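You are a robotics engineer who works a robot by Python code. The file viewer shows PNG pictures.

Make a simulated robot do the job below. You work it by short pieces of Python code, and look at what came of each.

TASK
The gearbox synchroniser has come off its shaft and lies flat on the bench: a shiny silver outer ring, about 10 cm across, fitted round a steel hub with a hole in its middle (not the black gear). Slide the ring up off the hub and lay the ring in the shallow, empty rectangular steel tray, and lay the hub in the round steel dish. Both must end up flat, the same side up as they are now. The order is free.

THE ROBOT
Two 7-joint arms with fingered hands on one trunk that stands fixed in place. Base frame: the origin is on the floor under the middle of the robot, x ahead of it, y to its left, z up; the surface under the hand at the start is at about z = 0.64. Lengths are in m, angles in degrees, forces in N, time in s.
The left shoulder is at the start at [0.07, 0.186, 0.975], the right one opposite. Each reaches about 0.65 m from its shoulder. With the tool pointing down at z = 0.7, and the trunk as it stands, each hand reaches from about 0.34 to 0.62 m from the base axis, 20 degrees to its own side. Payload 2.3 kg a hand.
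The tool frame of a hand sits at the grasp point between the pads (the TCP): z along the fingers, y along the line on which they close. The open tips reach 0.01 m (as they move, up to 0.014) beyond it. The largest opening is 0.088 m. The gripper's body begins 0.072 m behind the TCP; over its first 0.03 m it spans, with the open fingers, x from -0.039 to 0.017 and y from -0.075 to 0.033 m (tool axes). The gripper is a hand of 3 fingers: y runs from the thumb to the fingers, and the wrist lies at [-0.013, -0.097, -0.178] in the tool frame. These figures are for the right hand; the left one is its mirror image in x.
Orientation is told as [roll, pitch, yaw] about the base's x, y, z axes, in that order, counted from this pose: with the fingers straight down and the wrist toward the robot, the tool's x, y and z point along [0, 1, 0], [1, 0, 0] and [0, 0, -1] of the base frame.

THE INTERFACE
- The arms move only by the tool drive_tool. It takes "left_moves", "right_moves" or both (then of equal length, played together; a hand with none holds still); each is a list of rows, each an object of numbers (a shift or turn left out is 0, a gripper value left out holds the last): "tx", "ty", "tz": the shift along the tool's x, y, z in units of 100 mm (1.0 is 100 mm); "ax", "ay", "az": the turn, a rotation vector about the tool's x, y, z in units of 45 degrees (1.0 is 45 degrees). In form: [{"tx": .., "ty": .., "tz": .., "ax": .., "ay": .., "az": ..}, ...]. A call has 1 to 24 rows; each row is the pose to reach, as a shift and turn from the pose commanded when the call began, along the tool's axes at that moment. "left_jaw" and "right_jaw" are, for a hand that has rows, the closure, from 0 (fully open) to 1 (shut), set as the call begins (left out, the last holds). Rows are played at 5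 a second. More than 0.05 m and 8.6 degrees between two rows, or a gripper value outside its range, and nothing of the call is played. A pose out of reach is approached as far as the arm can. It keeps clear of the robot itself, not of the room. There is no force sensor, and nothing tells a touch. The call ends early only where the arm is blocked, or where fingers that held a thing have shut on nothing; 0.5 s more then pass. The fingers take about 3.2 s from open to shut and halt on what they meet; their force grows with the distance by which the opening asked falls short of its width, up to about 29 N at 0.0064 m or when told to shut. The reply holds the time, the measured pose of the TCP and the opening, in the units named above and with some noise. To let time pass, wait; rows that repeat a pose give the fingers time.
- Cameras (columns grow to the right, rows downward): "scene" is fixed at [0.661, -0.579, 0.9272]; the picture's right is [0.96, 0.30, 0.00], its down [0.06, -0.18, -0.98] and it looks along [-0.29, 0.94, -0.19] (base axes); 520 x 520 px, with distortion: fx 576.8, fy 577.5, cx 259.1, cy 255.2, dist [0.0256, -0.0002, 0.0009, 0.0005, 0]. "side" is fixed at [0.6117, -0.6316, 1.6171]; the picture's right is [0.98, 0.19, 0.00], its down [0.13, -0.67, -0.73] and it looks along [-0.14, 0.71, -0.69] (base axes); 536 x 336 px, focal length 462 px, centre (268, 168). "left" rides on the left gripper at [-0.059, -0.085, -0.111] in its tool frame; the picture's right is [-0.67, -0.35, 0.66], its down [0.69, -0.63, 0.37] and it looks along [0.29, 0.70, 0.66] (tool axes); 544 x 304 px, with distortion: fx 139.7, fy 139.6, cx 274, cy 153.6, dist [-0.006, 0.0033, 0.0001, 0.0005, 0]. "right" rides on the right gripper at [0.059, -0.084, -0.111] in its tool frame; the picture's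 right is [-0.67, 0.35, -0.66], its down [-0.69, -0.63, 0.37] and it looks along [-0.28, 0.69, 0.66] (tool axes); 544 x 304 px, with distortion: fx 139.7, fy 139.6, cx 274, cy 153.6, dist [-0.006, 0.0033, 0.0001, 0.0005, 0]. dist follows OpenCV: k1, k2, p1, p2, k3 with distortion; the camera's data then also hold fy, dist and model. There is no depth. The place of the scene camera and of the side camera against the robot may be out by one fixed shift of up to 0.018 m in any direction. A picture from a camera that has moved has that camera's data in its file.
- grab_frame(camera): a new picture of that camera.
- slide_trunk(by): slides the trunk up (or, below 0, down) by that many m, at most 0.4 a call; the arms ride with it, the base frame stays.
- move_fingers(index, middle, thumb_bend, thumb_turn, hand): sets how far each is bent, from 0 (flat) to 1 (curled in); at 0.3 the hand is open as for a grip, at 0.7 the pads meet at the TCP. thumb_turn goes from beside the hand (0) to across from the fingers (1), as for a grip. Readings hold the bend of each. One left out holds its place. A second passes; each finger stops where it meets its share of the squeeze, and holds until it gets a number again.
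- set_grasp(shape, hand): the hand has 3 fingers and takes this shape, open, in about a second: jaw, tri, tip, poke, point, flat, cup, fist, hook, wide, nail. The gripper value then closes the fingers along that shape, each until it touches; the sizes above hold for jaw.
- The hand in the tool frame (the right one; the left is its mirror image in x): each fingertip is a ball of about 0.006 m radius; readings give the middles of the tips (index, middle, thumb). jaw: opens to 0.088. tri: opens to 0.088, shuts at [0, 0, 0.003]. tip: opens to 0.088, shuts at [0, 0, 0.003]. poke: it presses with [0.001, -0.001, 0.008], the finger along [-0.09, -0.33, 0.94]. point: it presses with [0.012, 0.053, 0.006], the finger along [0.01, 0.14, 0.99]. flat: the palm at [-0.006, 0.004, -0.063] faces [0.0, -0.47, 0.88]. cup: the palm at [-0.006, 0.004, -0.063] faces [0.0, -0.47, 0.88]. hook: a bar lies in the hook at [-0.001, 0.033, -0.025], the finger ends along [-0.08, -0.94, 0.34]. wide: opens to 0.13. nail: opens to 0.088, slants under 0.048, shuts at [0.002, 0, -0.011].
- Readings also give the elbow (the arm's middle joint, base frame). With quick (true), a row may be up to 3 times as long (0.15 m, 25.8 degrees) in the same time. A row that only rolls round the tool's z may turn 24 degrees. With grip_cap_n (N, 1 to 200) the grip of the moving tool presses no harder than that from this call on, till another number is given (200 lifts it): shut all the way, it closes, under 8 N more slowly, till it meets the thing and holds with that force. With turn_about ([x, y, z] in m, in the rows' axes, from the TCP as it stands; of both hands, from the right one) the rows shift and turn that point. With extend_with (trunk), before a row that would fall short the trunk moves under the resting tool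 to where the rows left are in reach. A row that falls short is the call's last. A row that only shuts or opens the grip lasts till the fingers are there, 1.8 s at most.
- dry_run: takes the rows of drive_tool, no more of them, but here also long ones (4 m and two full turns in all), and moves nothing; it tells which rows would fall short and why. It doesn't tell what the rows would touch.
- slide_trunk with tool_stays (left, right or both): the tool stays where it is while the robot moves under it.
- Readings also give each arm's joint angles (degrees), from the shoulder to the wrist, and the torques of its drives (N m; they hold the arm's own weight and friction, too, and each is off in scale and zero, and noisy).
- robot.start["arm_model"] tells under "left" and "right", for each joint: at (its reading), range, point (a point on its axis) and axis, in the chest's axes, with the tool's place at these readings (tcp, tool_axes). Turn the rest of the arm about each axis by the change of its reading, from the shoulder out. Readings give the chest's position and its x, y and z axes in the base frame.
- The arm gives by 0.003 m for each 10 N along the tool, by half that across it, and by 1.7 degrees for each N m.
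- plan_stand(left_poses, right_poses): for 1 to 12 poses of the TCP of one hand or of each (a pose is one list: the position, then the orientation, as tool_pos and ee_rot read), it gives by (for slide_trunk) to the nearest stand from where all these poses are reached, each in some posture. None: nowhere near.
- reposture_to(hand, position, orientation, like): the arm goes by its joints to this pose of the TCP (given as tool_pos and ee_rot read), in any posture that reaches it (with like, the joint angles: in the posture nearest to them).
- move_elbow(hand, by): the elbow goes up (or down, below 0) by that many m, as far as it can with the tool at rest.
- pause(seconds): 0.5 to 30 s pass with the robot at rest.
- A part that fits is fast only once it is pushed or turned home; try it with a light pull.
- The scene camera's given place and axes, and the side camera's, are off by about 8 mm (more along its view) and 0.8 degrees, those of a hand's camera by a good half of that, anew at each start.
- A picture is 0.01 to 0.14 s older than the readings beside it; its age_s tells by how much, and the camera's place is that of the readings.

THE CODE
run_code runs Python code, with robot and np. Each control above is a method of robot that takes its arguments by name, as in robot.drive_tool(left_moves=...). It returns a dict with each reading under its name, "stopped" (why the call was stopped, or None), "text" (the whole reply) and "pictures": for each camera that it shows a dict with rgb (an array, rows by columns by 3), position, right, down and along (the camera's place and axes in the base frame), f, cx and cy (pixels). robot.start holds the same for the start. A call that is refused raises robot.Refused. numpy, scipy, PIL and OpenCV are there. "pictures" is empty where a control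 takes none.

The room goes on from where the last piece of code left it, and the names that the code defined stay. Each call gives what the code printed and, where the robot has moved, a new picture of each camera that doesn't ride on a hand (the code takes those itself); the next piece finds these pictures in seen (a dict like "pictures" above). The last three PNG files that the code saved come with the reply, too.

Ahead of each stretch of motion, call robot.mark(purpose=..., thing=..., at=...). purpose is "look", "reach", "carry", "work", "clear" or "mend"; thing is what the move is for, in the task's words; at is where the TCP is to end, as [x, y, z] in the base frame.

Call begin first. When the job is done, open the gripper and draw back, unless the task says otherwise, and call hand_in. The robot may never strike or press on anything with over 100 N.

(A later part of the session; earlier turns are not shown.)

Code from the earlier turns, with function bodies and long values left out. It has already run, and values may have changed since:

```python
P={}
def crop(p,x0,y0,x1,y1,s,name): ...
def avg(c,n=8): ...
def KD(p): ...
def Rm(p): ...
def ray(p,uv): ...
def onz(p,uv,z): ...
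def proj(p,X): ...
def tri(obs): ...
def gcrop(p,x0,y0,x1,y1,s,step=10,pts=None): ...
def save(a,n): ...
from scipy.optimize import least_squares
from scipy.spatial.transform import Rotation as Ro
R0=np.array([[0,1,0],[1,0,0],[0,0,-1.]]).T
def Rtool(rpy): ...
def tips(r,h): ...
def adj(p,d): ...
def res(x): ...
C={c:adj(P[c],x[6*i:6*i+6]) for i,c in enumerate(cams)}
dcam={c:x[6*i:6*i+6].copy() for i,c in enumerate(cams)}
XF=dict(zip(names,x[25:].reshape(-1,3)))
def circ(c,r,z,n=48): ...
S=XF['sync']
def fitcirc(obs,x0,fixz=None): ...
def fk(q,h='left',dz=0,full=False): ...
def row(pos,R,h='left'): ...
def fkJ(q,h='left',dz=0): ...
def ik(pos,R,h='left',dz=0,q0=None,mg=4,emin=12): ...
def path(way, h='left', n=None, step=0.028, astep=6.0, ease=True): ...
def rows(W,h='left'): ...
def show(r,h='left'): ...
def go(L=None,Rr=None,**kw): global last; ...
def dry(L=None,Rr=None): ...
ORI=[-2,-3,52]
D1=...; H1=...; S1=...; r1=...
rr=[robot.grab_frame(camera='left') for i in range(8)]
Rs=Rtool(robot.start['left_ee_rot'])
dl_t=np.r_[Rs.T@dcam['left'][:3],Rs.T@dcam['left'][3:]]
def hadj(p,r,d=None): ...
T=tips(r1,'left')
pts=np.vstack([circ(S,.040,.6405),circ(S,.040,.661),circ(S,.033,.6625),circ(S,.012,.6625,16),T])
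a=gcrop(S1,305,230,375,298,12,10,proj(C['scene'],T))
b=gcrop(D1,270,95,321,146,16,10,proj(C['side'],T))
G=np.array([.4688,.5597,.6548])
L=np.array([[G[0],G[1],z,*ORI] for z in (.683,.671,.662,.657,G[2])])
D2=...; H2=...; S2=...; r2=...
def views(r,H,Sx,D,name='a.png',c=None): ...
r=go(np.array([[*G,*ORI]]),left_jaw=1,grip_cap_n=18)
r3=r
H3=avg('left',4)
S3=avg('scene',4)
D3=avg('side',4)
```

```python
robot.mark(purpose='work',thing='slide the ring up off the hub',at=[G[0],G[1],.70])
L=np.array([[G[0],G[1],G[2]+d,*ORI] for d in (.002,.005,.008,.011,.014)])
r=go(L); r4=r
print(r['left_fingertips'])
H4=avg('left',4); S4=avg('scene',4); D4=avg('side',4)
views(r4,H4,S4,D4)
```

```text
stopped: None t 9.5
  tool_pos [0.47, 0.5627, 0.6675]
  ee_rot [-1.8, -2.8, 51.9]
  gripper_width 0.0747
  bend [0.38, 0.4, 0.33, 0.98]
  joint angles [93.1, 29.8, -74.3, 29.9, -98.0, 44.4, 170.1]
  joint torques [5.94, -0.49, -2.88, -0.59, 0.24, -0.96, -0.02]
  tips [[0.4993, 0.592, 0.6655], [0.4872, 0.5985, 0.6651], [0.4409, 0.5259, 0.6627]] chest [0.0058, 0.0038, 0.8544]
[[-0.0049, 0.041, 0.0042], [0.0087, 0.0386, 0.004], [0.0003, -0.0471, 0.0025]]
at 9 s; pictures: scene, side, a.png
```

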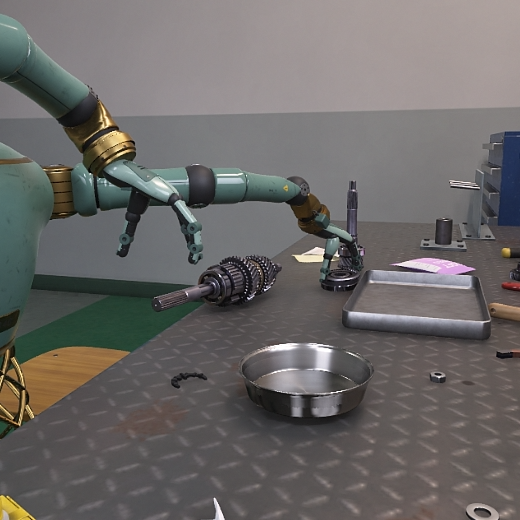

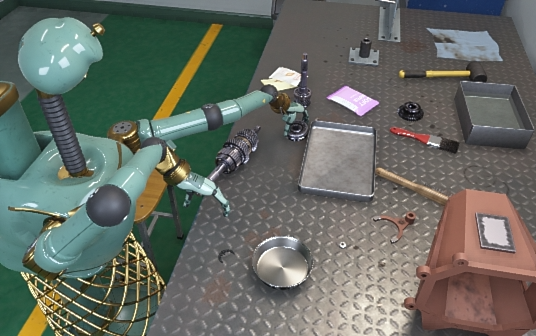

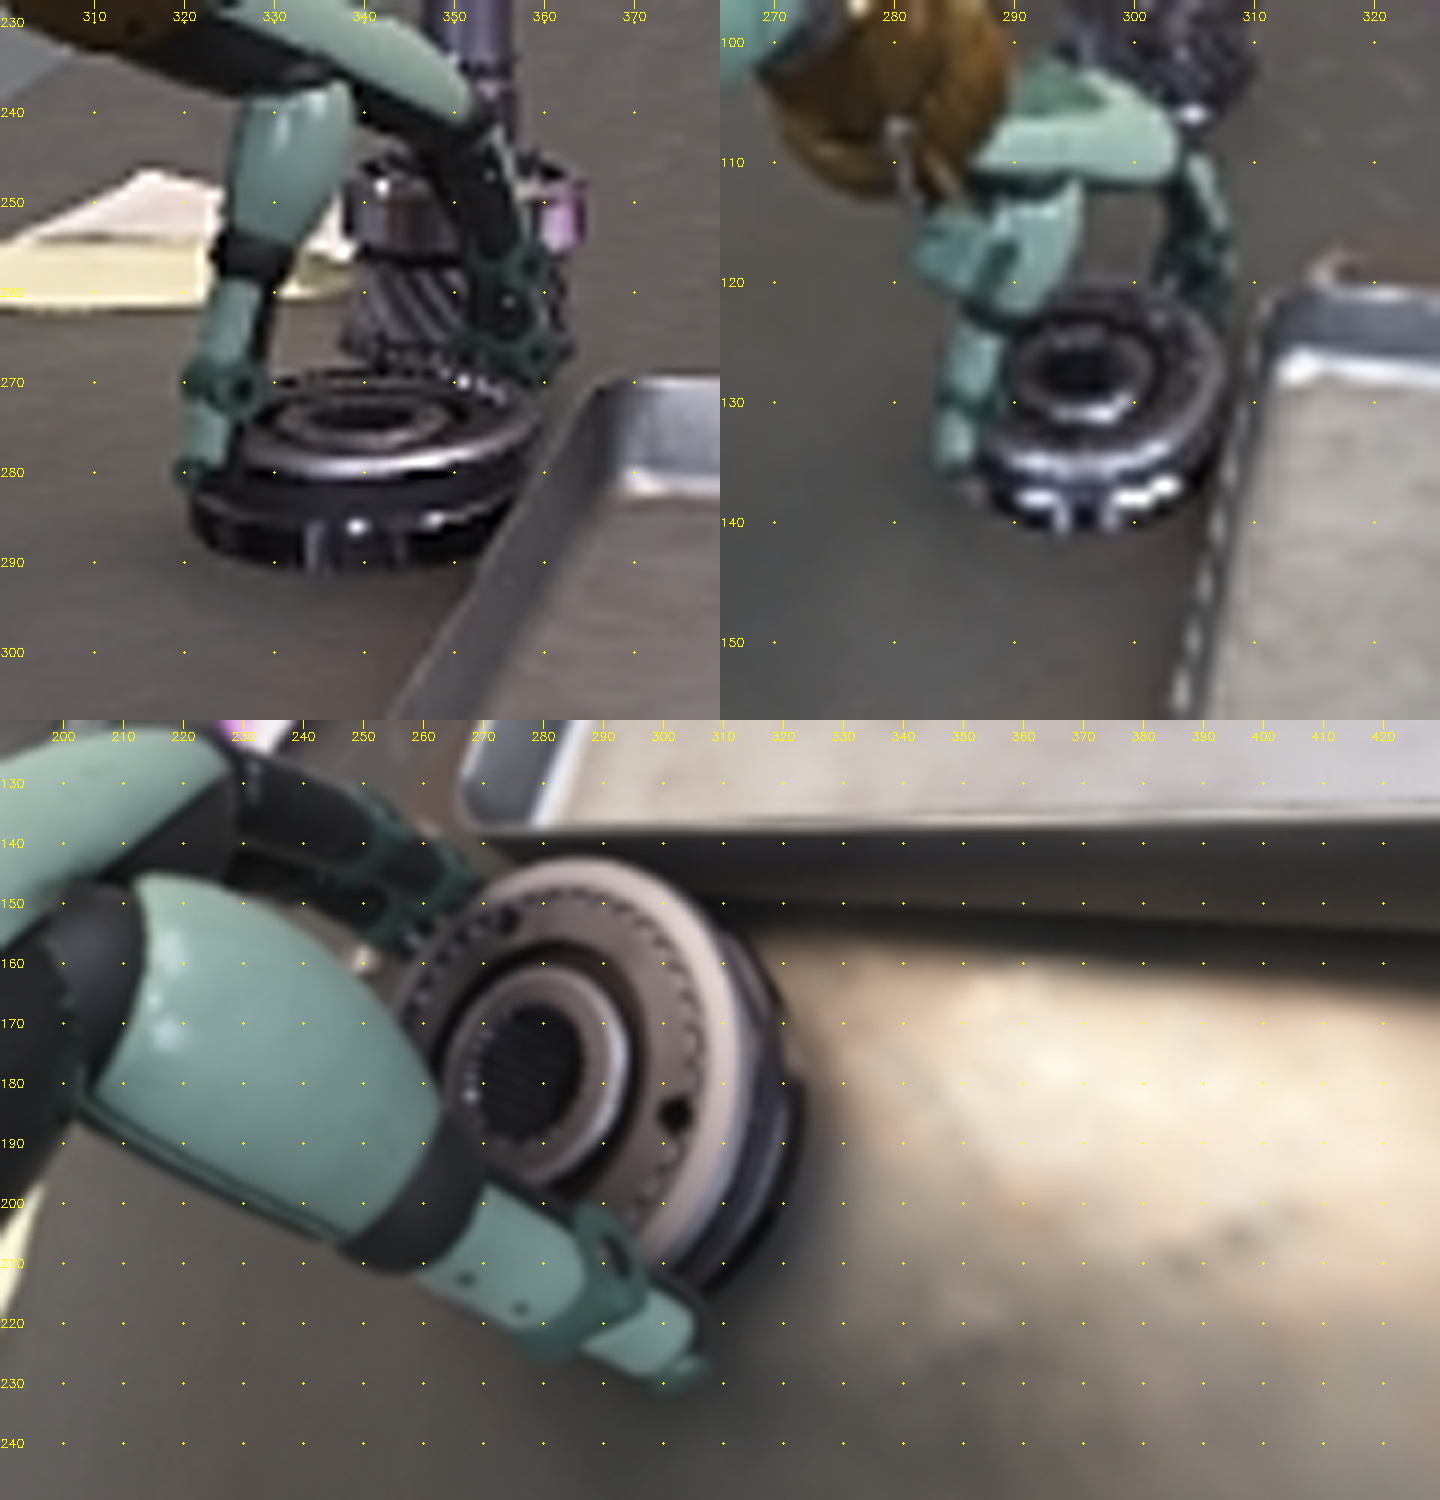

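```python
S4=avg('scene',10);H4=avg('left',10)
a=gcrop(S3,310,255,368,298,13,5);b=gcrop(S4,310,255,368,298,13,5);c=gcrop(S2,310,255,368,298,13,5);d=gcrop(S1,310,235,368,278,13,5)
save(np.vstack([np.hstack([d,c]),np.hstack([a,b])]),'a.png')
def gam(p,g=.6): return (255*(p['rgb']/255.)**g).astype(np.uint8)
save(np.hstack([gcrop(gam(H3),240,130,330,240,9,10),gcrop(gam(H4),240,130,330,240,9,10)]),'b.png')
save(gcrop(gam(S4),312,258,366,296,24,5),'c.png')
```

```text
at 9 s; pictures: a.png, b.png, c.png
```

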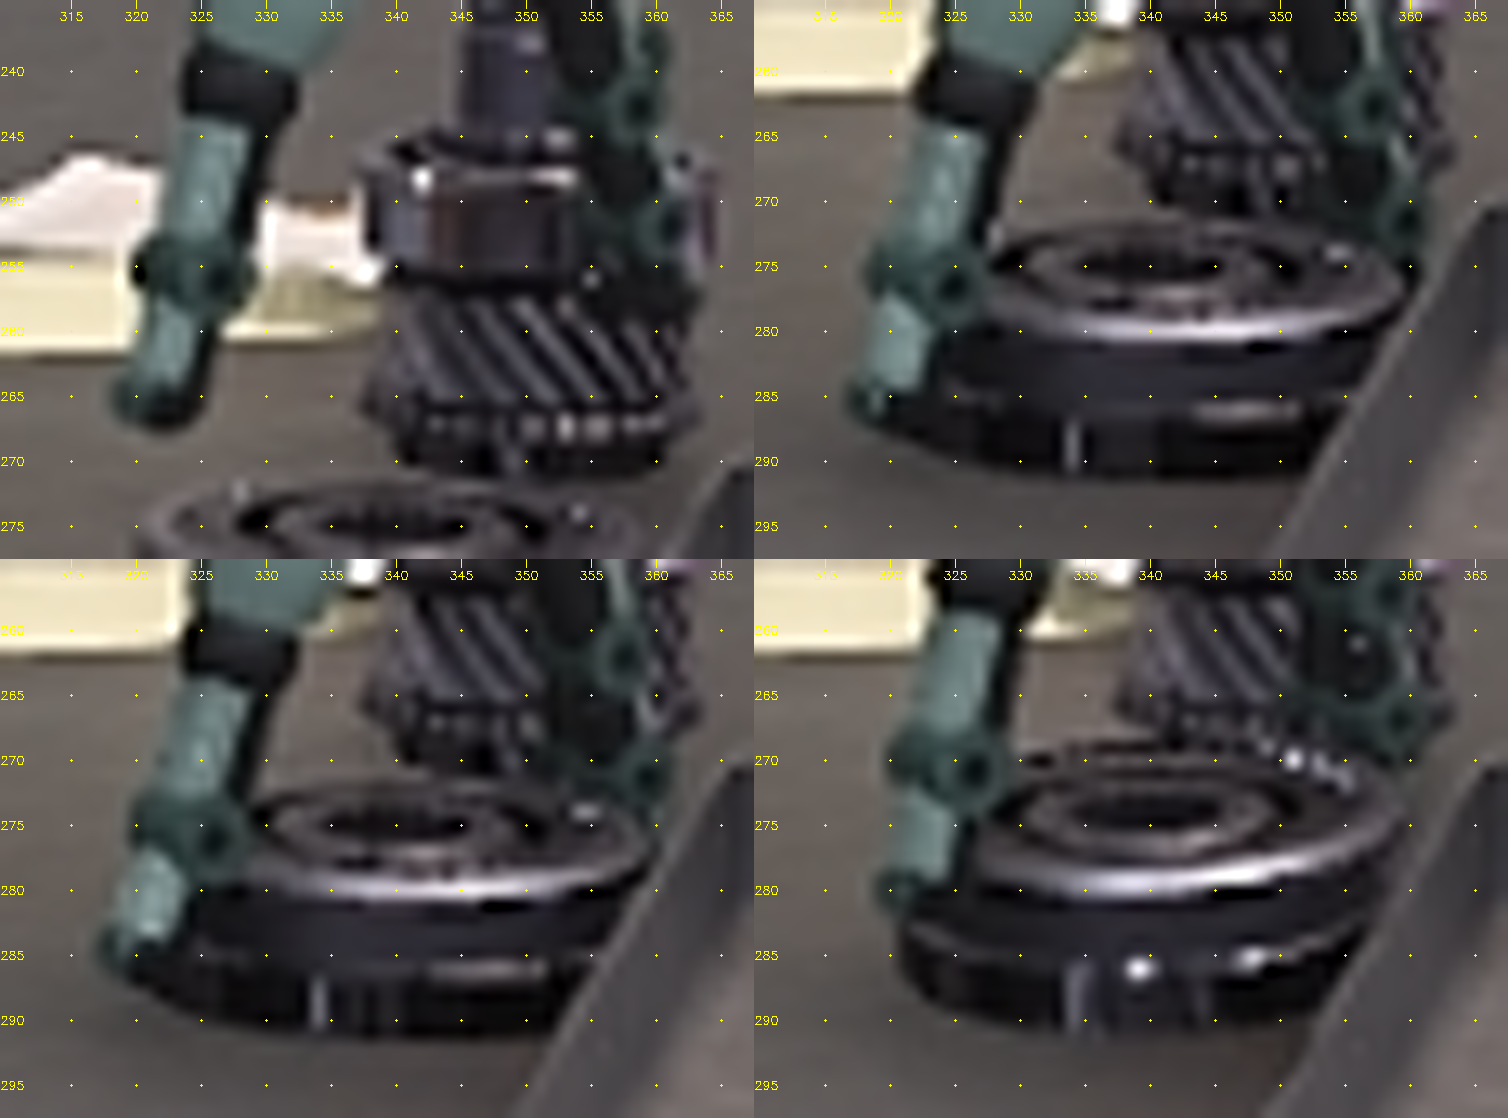

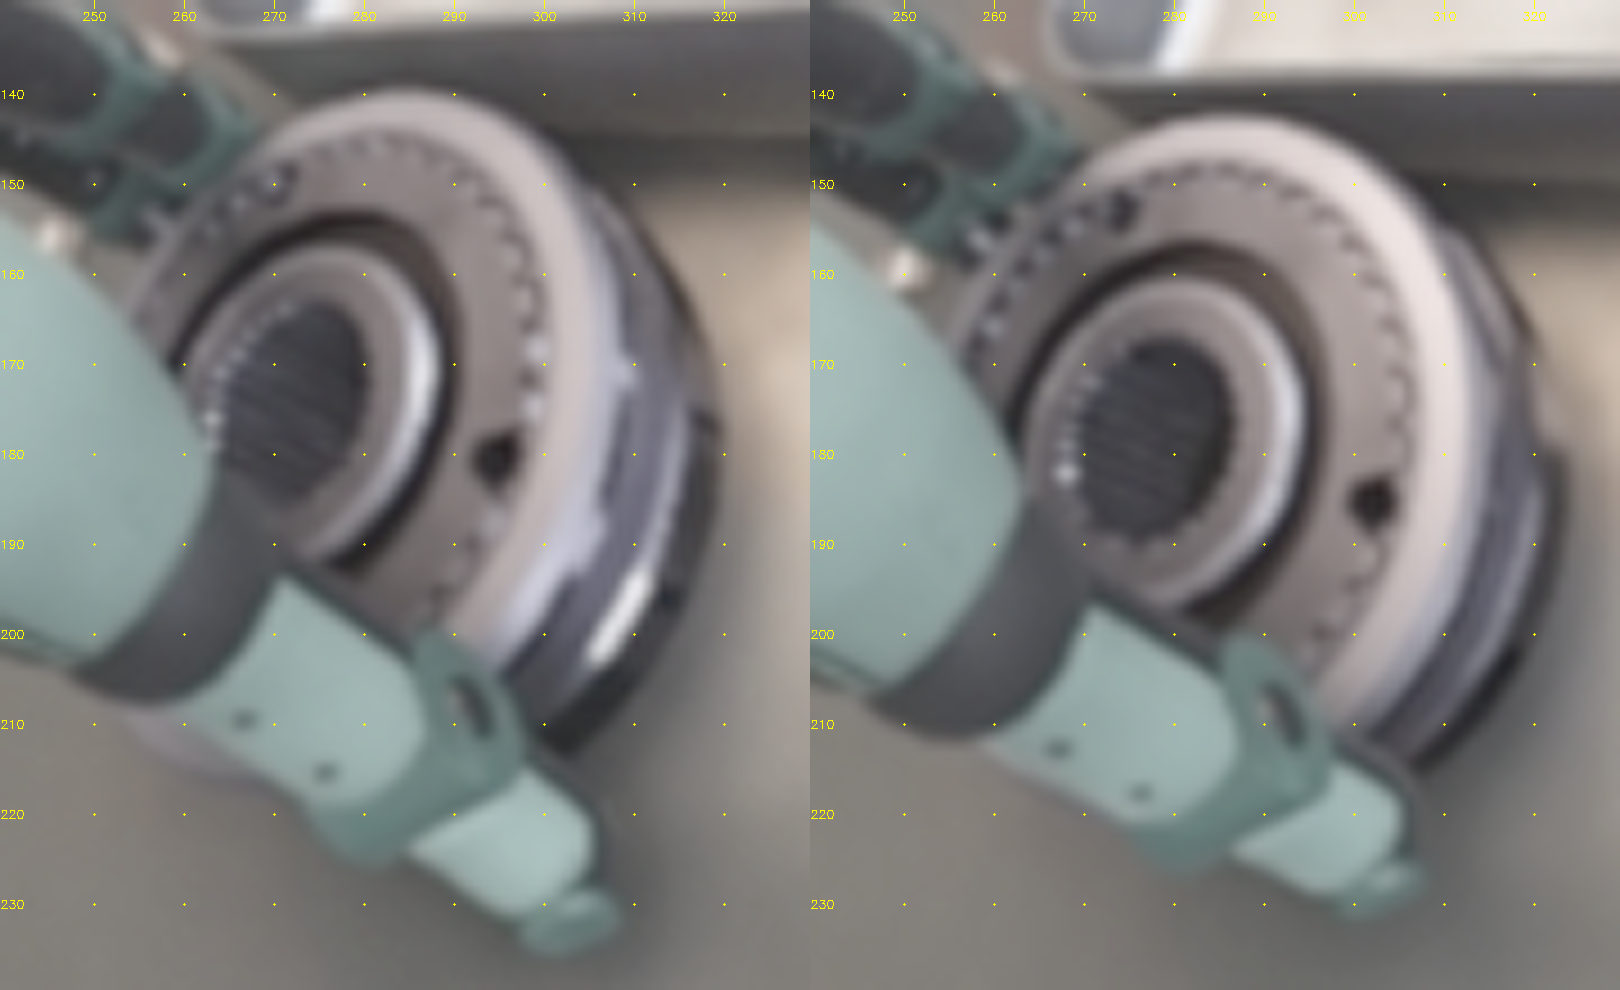

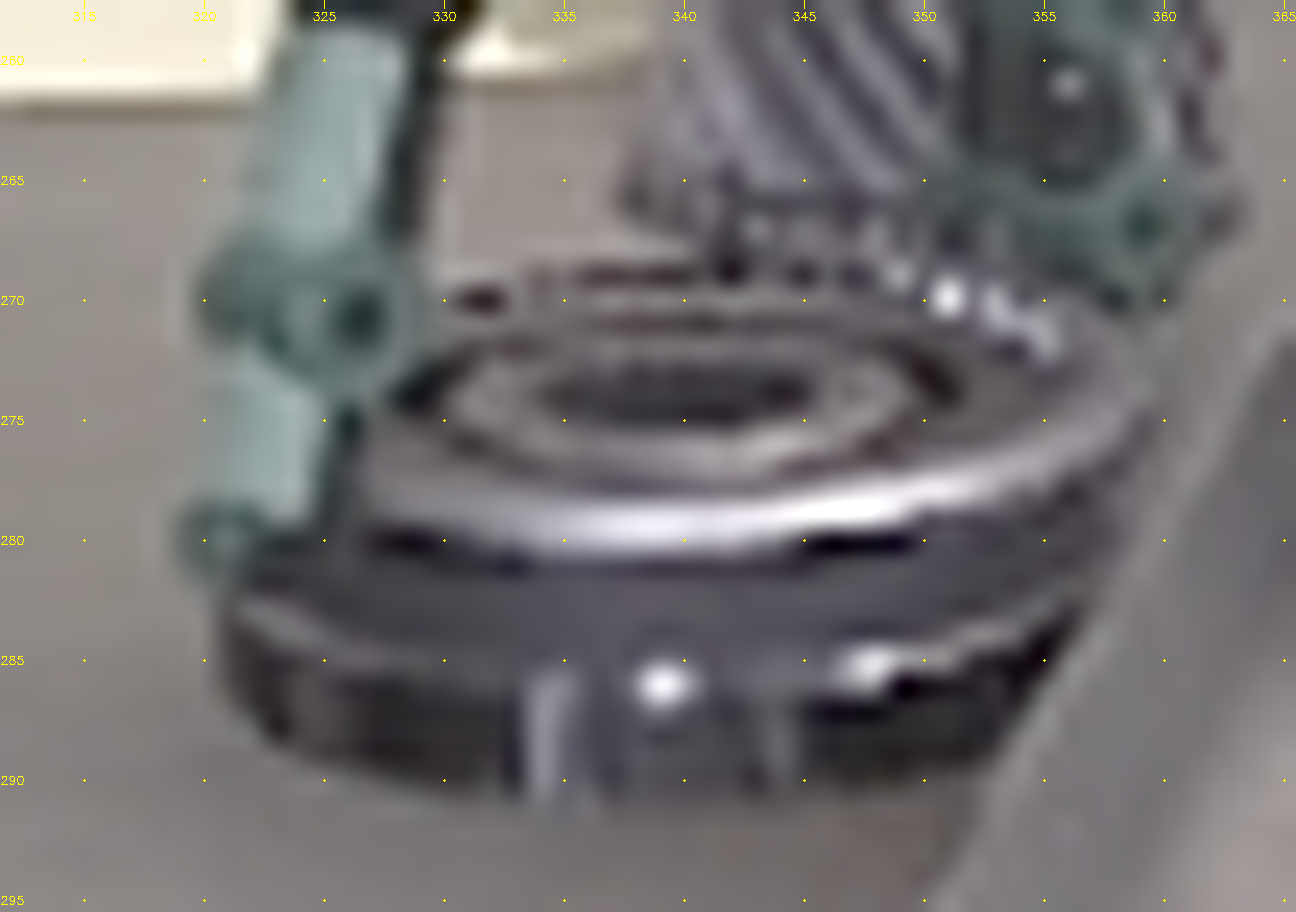

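```python
robot.mark(purpose='mend',thing='outer ring: set flat and grip anew',at=[.4645,.5542,.657])
L=np.array([[G[0],G[1],z,*ORI] for z in (.6655,.6625,.660)])
r=go(L); print(r['left_fingertips'])
S5a=avg('scene',4)
r=robot.move_fingers(index=.25,middle=.25,thumb_bend=.3,hand='left'); show(r); print(r['left_fingertips']); r5=r
H5=avg('left',8); S5=avg('scene',8); D5=avg('side',4)
views(r5,H5,S5,D5)
save(np.hstack([gcrop(gam(S5a),310,255,368,298,13,5),gcrop(gam(S5),310,255,368,298,13,5,proj(C['scene'],tips(r5,'left')))]),'b.png')
```

```text
stopped: None t 10.4
  tool_pos [0.4696, 0.5604, 0.6614]
  ee_rot [-1.9, -2.8, 51.9]
  gripper_width 0.0752
  bend [0.37, 0.39, 0.33, 0.98]
  joint angles [92.0, 30.4, -74.0, 28.8, -97.8, 44.0, 170.7]
  joint torques [2.93, -0.27, -1.04, -0.28, -0.11, 0.28, -0.08]
  tips [[0.5004, 0.59, 0.6607], [0.4876, 0.5976, 0.6596], [0.4415, 0.5244, 0.6558]] chest [0.0049, 0.0027, 0.8548]
[[-0.0059, 0.0422, 0.003], [0.0089, 0.0403, 0.0035], [0.0, -0.0459, 0.0034]]
stopped: None t 11.7
  tool_pos [0.4701, 0.5614, 0.6603]
  ee_rot [-1.7, -3.0, 51.8]
  gripper_width 0.087
  bend [0.28, 0.25, 0.27, 0.99]
  joint angles [91.7, 30.0, -73.6, 29.5, -97.4, 43.2, 170.0]
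  joint torques [4.74, -0.48, -2.01, -0.5, 0.13, -0.3, -0.03]
  tips [[0.5064, 0.6004, 0.6617], [0.4981, 0.6119, 0.6615], [0.437, 0.5238, 0.657]] chest [0.0052, 0.003, 0.8547]
[[-0.0044, 0.0531, 0.0015], [0.0093, 0.057, 0.0015], [0.0028, -0.0501, 0.0006]]
at 12 s; pictures: scene, side, a.png, b.png
```

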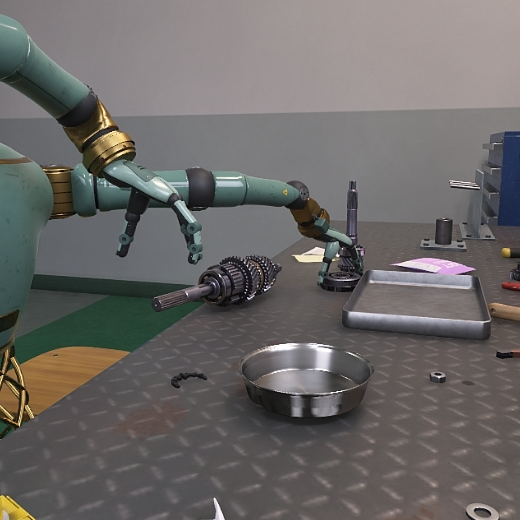

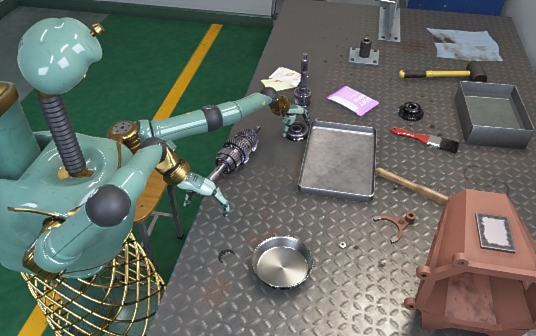

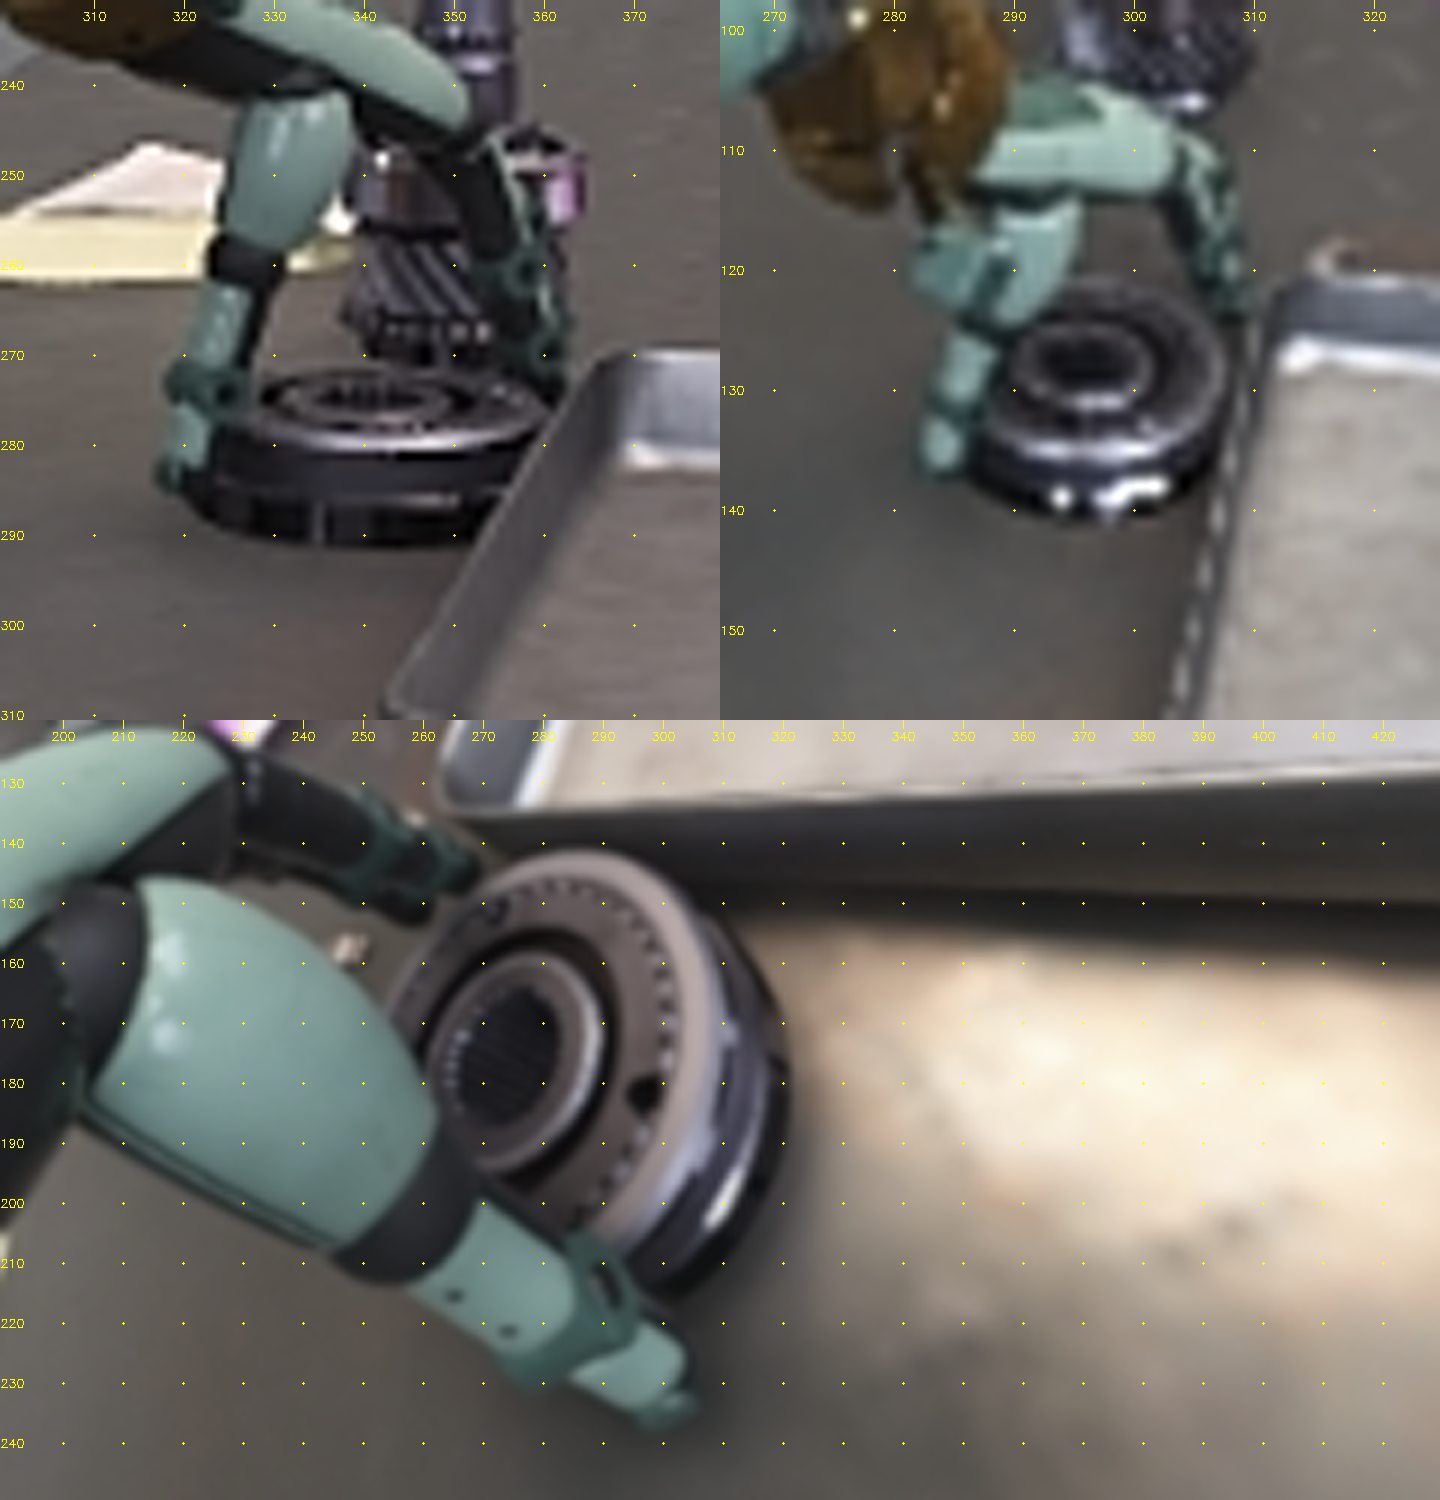

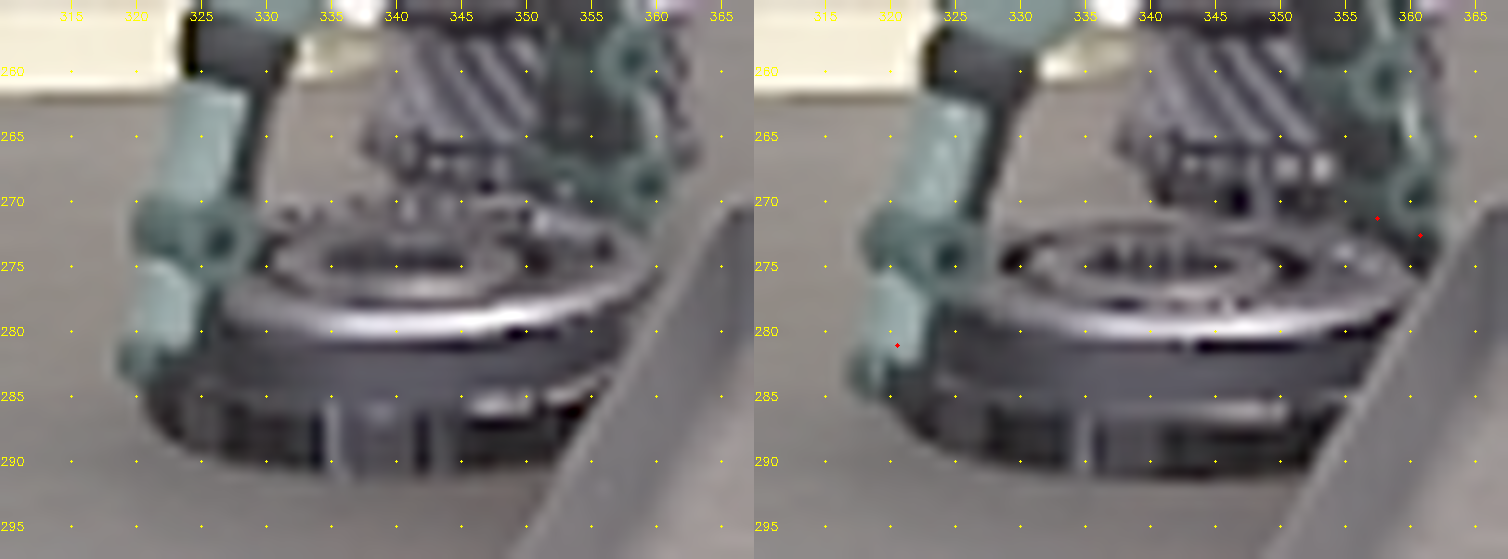

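```python
q=np.array(r5['left_joint angles']); J=fkJ(q,dz=-.12)[2]*180/np.pi
print('dtau per N of weight',J[2]); ey=Rtool(ORI)[:,1]; print('per N along tool y',J[:3].T@ey,' per Nm about tool x',J[3:].T@Rtool(ORI)[:,0])
free=np.mean([r1['left_joint torques'],r2['left_joint torques'],r5['left_joint torques']],0)
for t in [r3['left_joint torques'],r4['left_joint torques'],[2.93,-0.27,-1.04,-0.28,-0.11,0.28,-0.08]]: print(np.array(t)-free)
save(np.hstack([gcrop(gam(H2),240,130,330,240,9,10,proj(H2,tips(r2,'left'))),gcrop(gam(H5),240,130,330,240,9,10,proj(H5,tips(r5,'left')))]),'a.png')
save(gcrop(gam(H1),240,130,345,240,12,10,proj(H1,tips(r1,'left'))),'b.png')
save(np.hstack([gcrop(gam(S5),105,205,145,270,14,5),gcrop(gam(S5),170,205,215,270,14,5)]),'c.png')
```

```text
dtau per N of weight [ 0.3975 -0.0111 -0.1245 -0.092   0.0304 -0.1025  0.0092]
per N along tool y [ 0.139   0.0782 -0.0806 -0.0419  0.0225 -0.1761  0.0099]  per Nm about tool x [-0.6166 -0.0115  0.3735  0.2508 -0.1146  0.9855  0.002 ]
[-1.07    0.2167  0.3    -0.09   -0.     -0.0233  0.02  ]
[ 1.44   -0.0733 -0.89   -0.06    0.14   -0.6733  0.    ]
[-1.57    0.1467  0.95    0.25   -0.21    0.5667 -0.06  ]
at 12 s; pictures: a.png, b.png, c.png
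```

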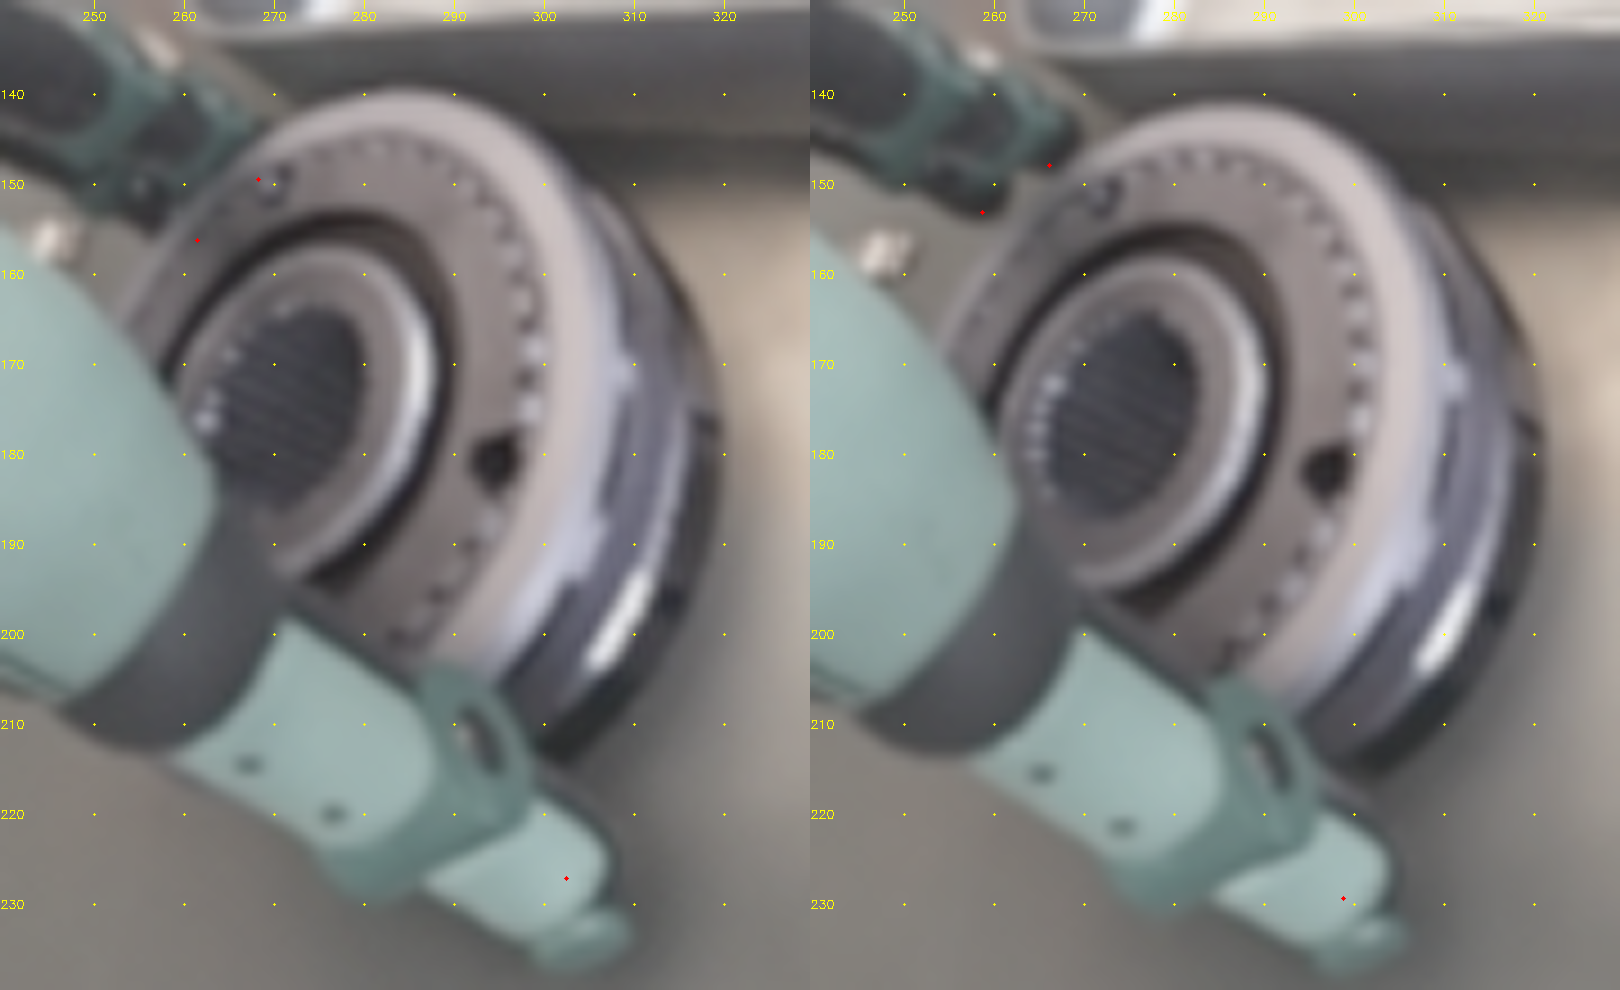

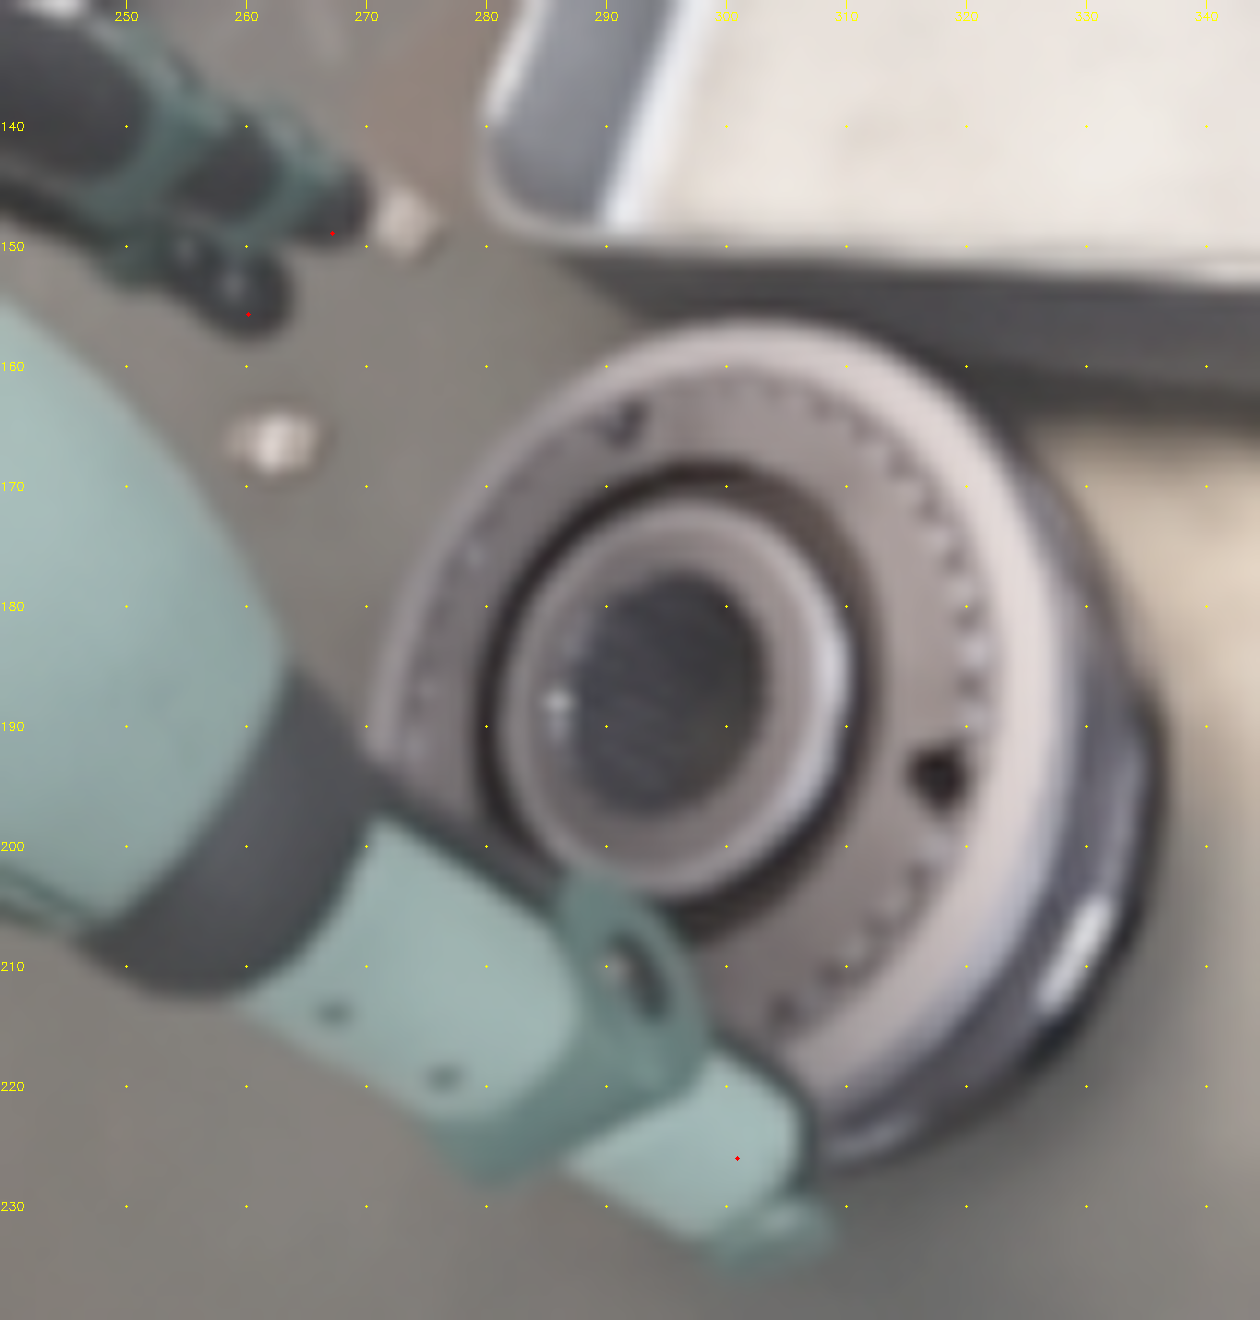

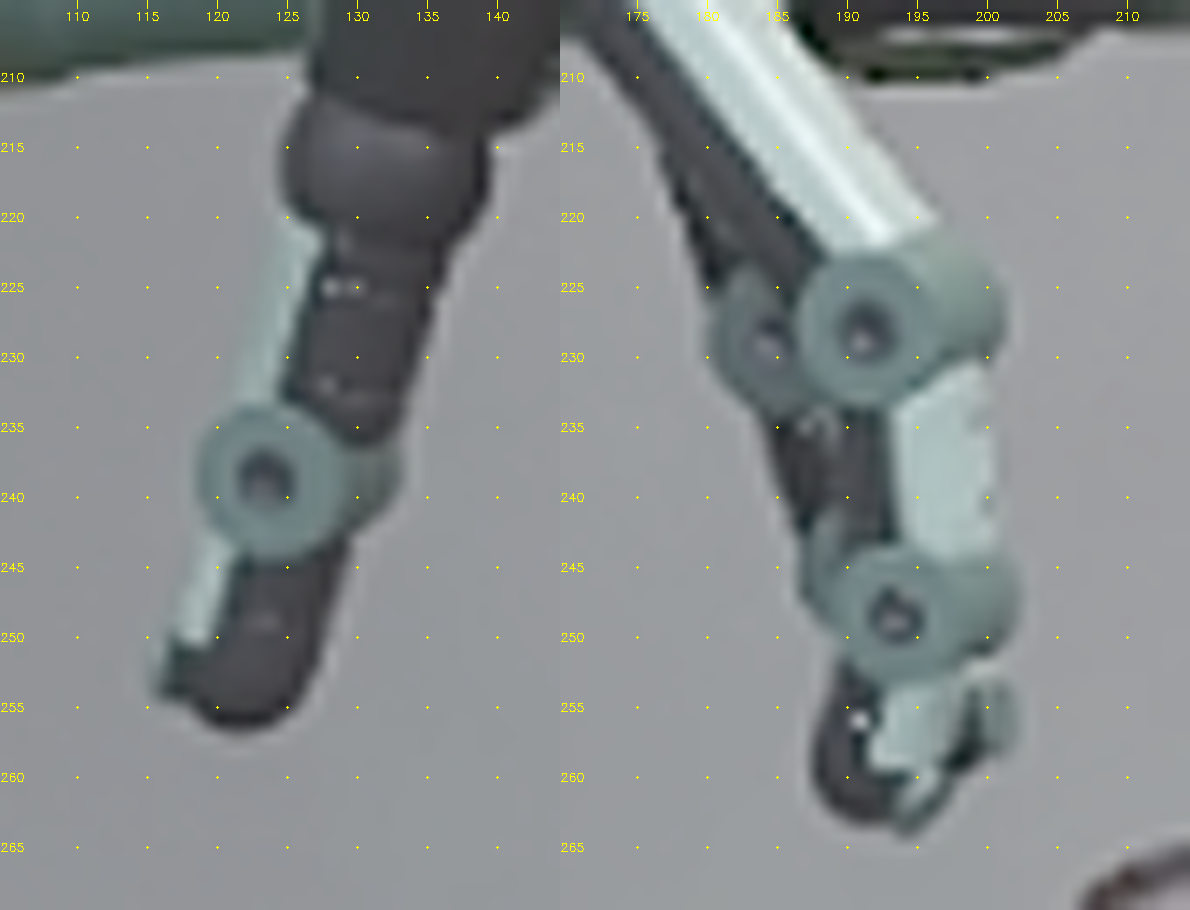

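```python
def hc(p):
    q=dict(p); q['position']=np.array(p['position'])+.0026*np.array(p['down'])+.0006*np.array(p['right']); return q
for H,r_,uv in [(H1,r1,(294.2,186.7)),(H2,r2,(270.7,173.5)),(H5,r5,(273.0,175.1))]:
    c=onz(hc(H),uv,.6635); print(c,Rtool(r_['left_ee_rot']).T@(c*[1,1,0]+[0,0,r_['left_tool_pos'][2]]-r_['left_tool_pos']))
print(fitcirc([(hc(H1),[(270.5,190),(277,173),(290,159.8),(302,156),(315,160.3),(325,174),(329,190),(326.5,204),(318,216)])],[.47,.562,.04,.662],.662))
print(fitcirc([(hc(H5),[(254.5,166),(262,154),(275,143.5),(286,140.8),(298,145),(306,157),(309,175),(306.5,191),(298,206)])],[.47,.562,.04,.662],.662))
print(fitcirc([(hc(H2),[(252.5,165),(260,152),(273,141.8),(284,139.3),(296,143.5),(304,155.5),(307,173.5),(304.7,189),(296.5,204)])],[.47,.562,.04,.662],.662))
```

```text
[0.47   0.5626 0.6635] [ 0.0006 -0.0009 -0.0001]
[0.4708 0.5638 0.6635] [0.0011 0.0032 0.0001]
[0.4713 0.5658 0.6635] [0.0018 0.0042 0.0002]
(array([0.4688, 0.5618, 0.0413, 0.662 ]), array([-0.4, -0.5,  0.4,  1. , -0. , -1.3,  0. ,  0.7, -0. ]))
(array([0.4692, 0.5661, 0.0432, 0.662 ]), array([-1.1, -0.2,  0.7,  0.9,  0.1, -1.1, -0.6,  0.5,  0.4]))
(array([0.4681, 0.5641, 0.0434, 0.662 ]), array([-1.4,  0.2,  0.9,  0.8, -0. , -1.1, -0.4,  0.6,  0.3]))
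at 12 s; pictures: none, as the robot has not moved
```

```python
def camtool(p,r):
    R=Rtool(r['left_ee_rot']); return R.T@(np.array(p['position'])-r['left_tool_pos']),Rm(p)@R
ct=[camtool(H,r_) for H,r_ in [(P['left'],robot.start),(H1,r1),(H2,r2),(H3,r3),(H4,r4),(H5,r5)]]
print(np.array([c[0] for c in ct]))
cp=np.mean([c[0] for c in ct],0); cR=Ro.from_matrix(np.array([c[1] for c in ct])).mean().as_matrix()
def toolpose(p):
    R=Rm(p).T@cR; return np.array(p['position'])-R@cp,R
def hcam(p,d):
    t,R=toolpose(p); return adj(p,np.r_[R@d[:3],R@d[3:]])
for H in (H1,H2,H3,H4,H5): t,R=toolpose(H); print(t,Ro.from_matrix(R@R0.T).as_euler('xyz',degrees=True))
# features: bore centre, slot A, slot B, chip
obs={'H1':(H1,[(294.2,186.7),(317.6,194.3),(291.3,164.7),(262.5,166.4)]),'H2':(H2,[(270.7,173.5),(294.5,180.5),(269.8,150.0),(245.2,156.2)]),'H5':(H5,[(273.0,175.1),(297,182),(271.9,151.5),(247.7,157.4)])}
T0=np.array(robot.start['left_fingertips'])
def res2(x):
    d=x[:6]; c=x[6:9]; a,rs=x[9:11]; chip=np.r_[x[11:13],c[2]-.022]; c5=np.r_[x[13:15],c[2]]; r=list(d[:3]/.004)+list(d[3:]/.006)
    for k,(H,uvs) in obs.items():
        cam=hcam(H,d); cc=c5 if k=='H5' else c; aa=a+(x[15] if k=='H5' else 0)
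        X=np.array([cc,cc+rs*np.array([np.cos(aa),np.sin(aa),0]),cc+rs*np.array([np.cos(aa+2*np.pi/3),np.sin(aa+2*np.pi/3),0]),chip])
        r+=list(((proj(cam,X)-uvs)/.4).ravel())
    t,R=toolpose(H1); cam=hcam(H1,d)
    r+=list(((proj(cam,t+T0@R.T)-[(266.4,146.3),(260,154),(301,224.5)])/[[.5],[.5],[1.2]]).ravel())
    for n,uv in [('up',(108,119.5)),('y1',(184.7,230.3)),('y2',(202,225.3)),('p2',(266.5,80.3)),('post',(199.5,106.5))]: r+=list((proj(cam,XF[n])[0]-uv)/1.)
    r+=list((c-[.470,.561,.664])/[.0015,.0025,.001]); r.append(x[15]/.02)
    return np.array(r)
s2=least_squares(res2,np.r_[np.zeros(6),.47,.562,.663,-1.5,.029,.49,.65,.471,.565,0],x_scale=.01); x2=s2.x
print(s2.cost,x2); print(np.round(s2.fun,1)); dH=x2[:6]
t5,R5=toolpose(H5); print('ring in tool',R5.T@(np.r_[x2[13:15],t5[2]]-t5))
t2,R2=toolpose(H2); print('ring in tool before',R2.T@(np.r_[x2[6:8],t2[2]]-t2))
c5=x2[13:15];zt=x2[8]
pts=np.vstack([circ(c5,.04,zt-.023),circ(c5,.04,zt-.0015),circ(c5,.032,zt),circ(c5,.012,zt,16)])
save(gcrop(gam(H5),240,130,330,240,11,10,proj(hcam(H5,dH),pts)),'a.png')
```

```text
[[-0.0587 -0.0846 -0.1115]
 [-0.0588 -0.0843 -0.1104]
 [-0.0592 -0.0841 -0.1122]
 [-0.0593 -0.083  -0.1121]
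 [-0.06   -0.0834 -0.1118]
 [-0.0583 -0.0833 -0.1106]]
[0.4706 0.5627 0.6959] [-1.7942 -3.0786 51.7817]
[0.4692 0.5604 0.6555] [-1.708  -3.1252 51.9325]
[0.4698 0.5601 0.6565] [-1.8302 -2.9212 51.7493]
[0.471  0.5624 0.6679] [-1.7708 -2.7825 51.819 ]
[0.4701 0.5623 0.6596] [-1.7941 -3.0912 51.7659]
10.775915047149294 [ 0.003   0.0005  0.0044  0.0016 -0.0041 -0.0027  0.4698  0.562   0.6641
 -1.5701  0.0306  0.4912  0.6595  0.4707  0.5639  0.0007]
[ 0.8  0.1  1.1  0.3 -0.7 -0.4 -0.1  0.4  0.4 -0.7  0.2 -0.6  0.6 -0.8
 -0.5  1.5 -0.5 -0.2  0.5 -0.6  0.2 -0.3  0.   0.9 -0.5 -0.6  0.7 -0.2
 -0.8  1.   0.7  0.7 -0.8 -0.8  0.2  0.5  0.  -0.3  0.4 -1.3  0.2  0.2
 -1.2  1.9 -0.4  0.1 -0.1  0.4  0.1  0. ]
ring in tool [0.0006 0.0016 0.0001]
ring in tool before [0.0004 0.0016 0.0001]
at 12 s; pictures: a.png
```

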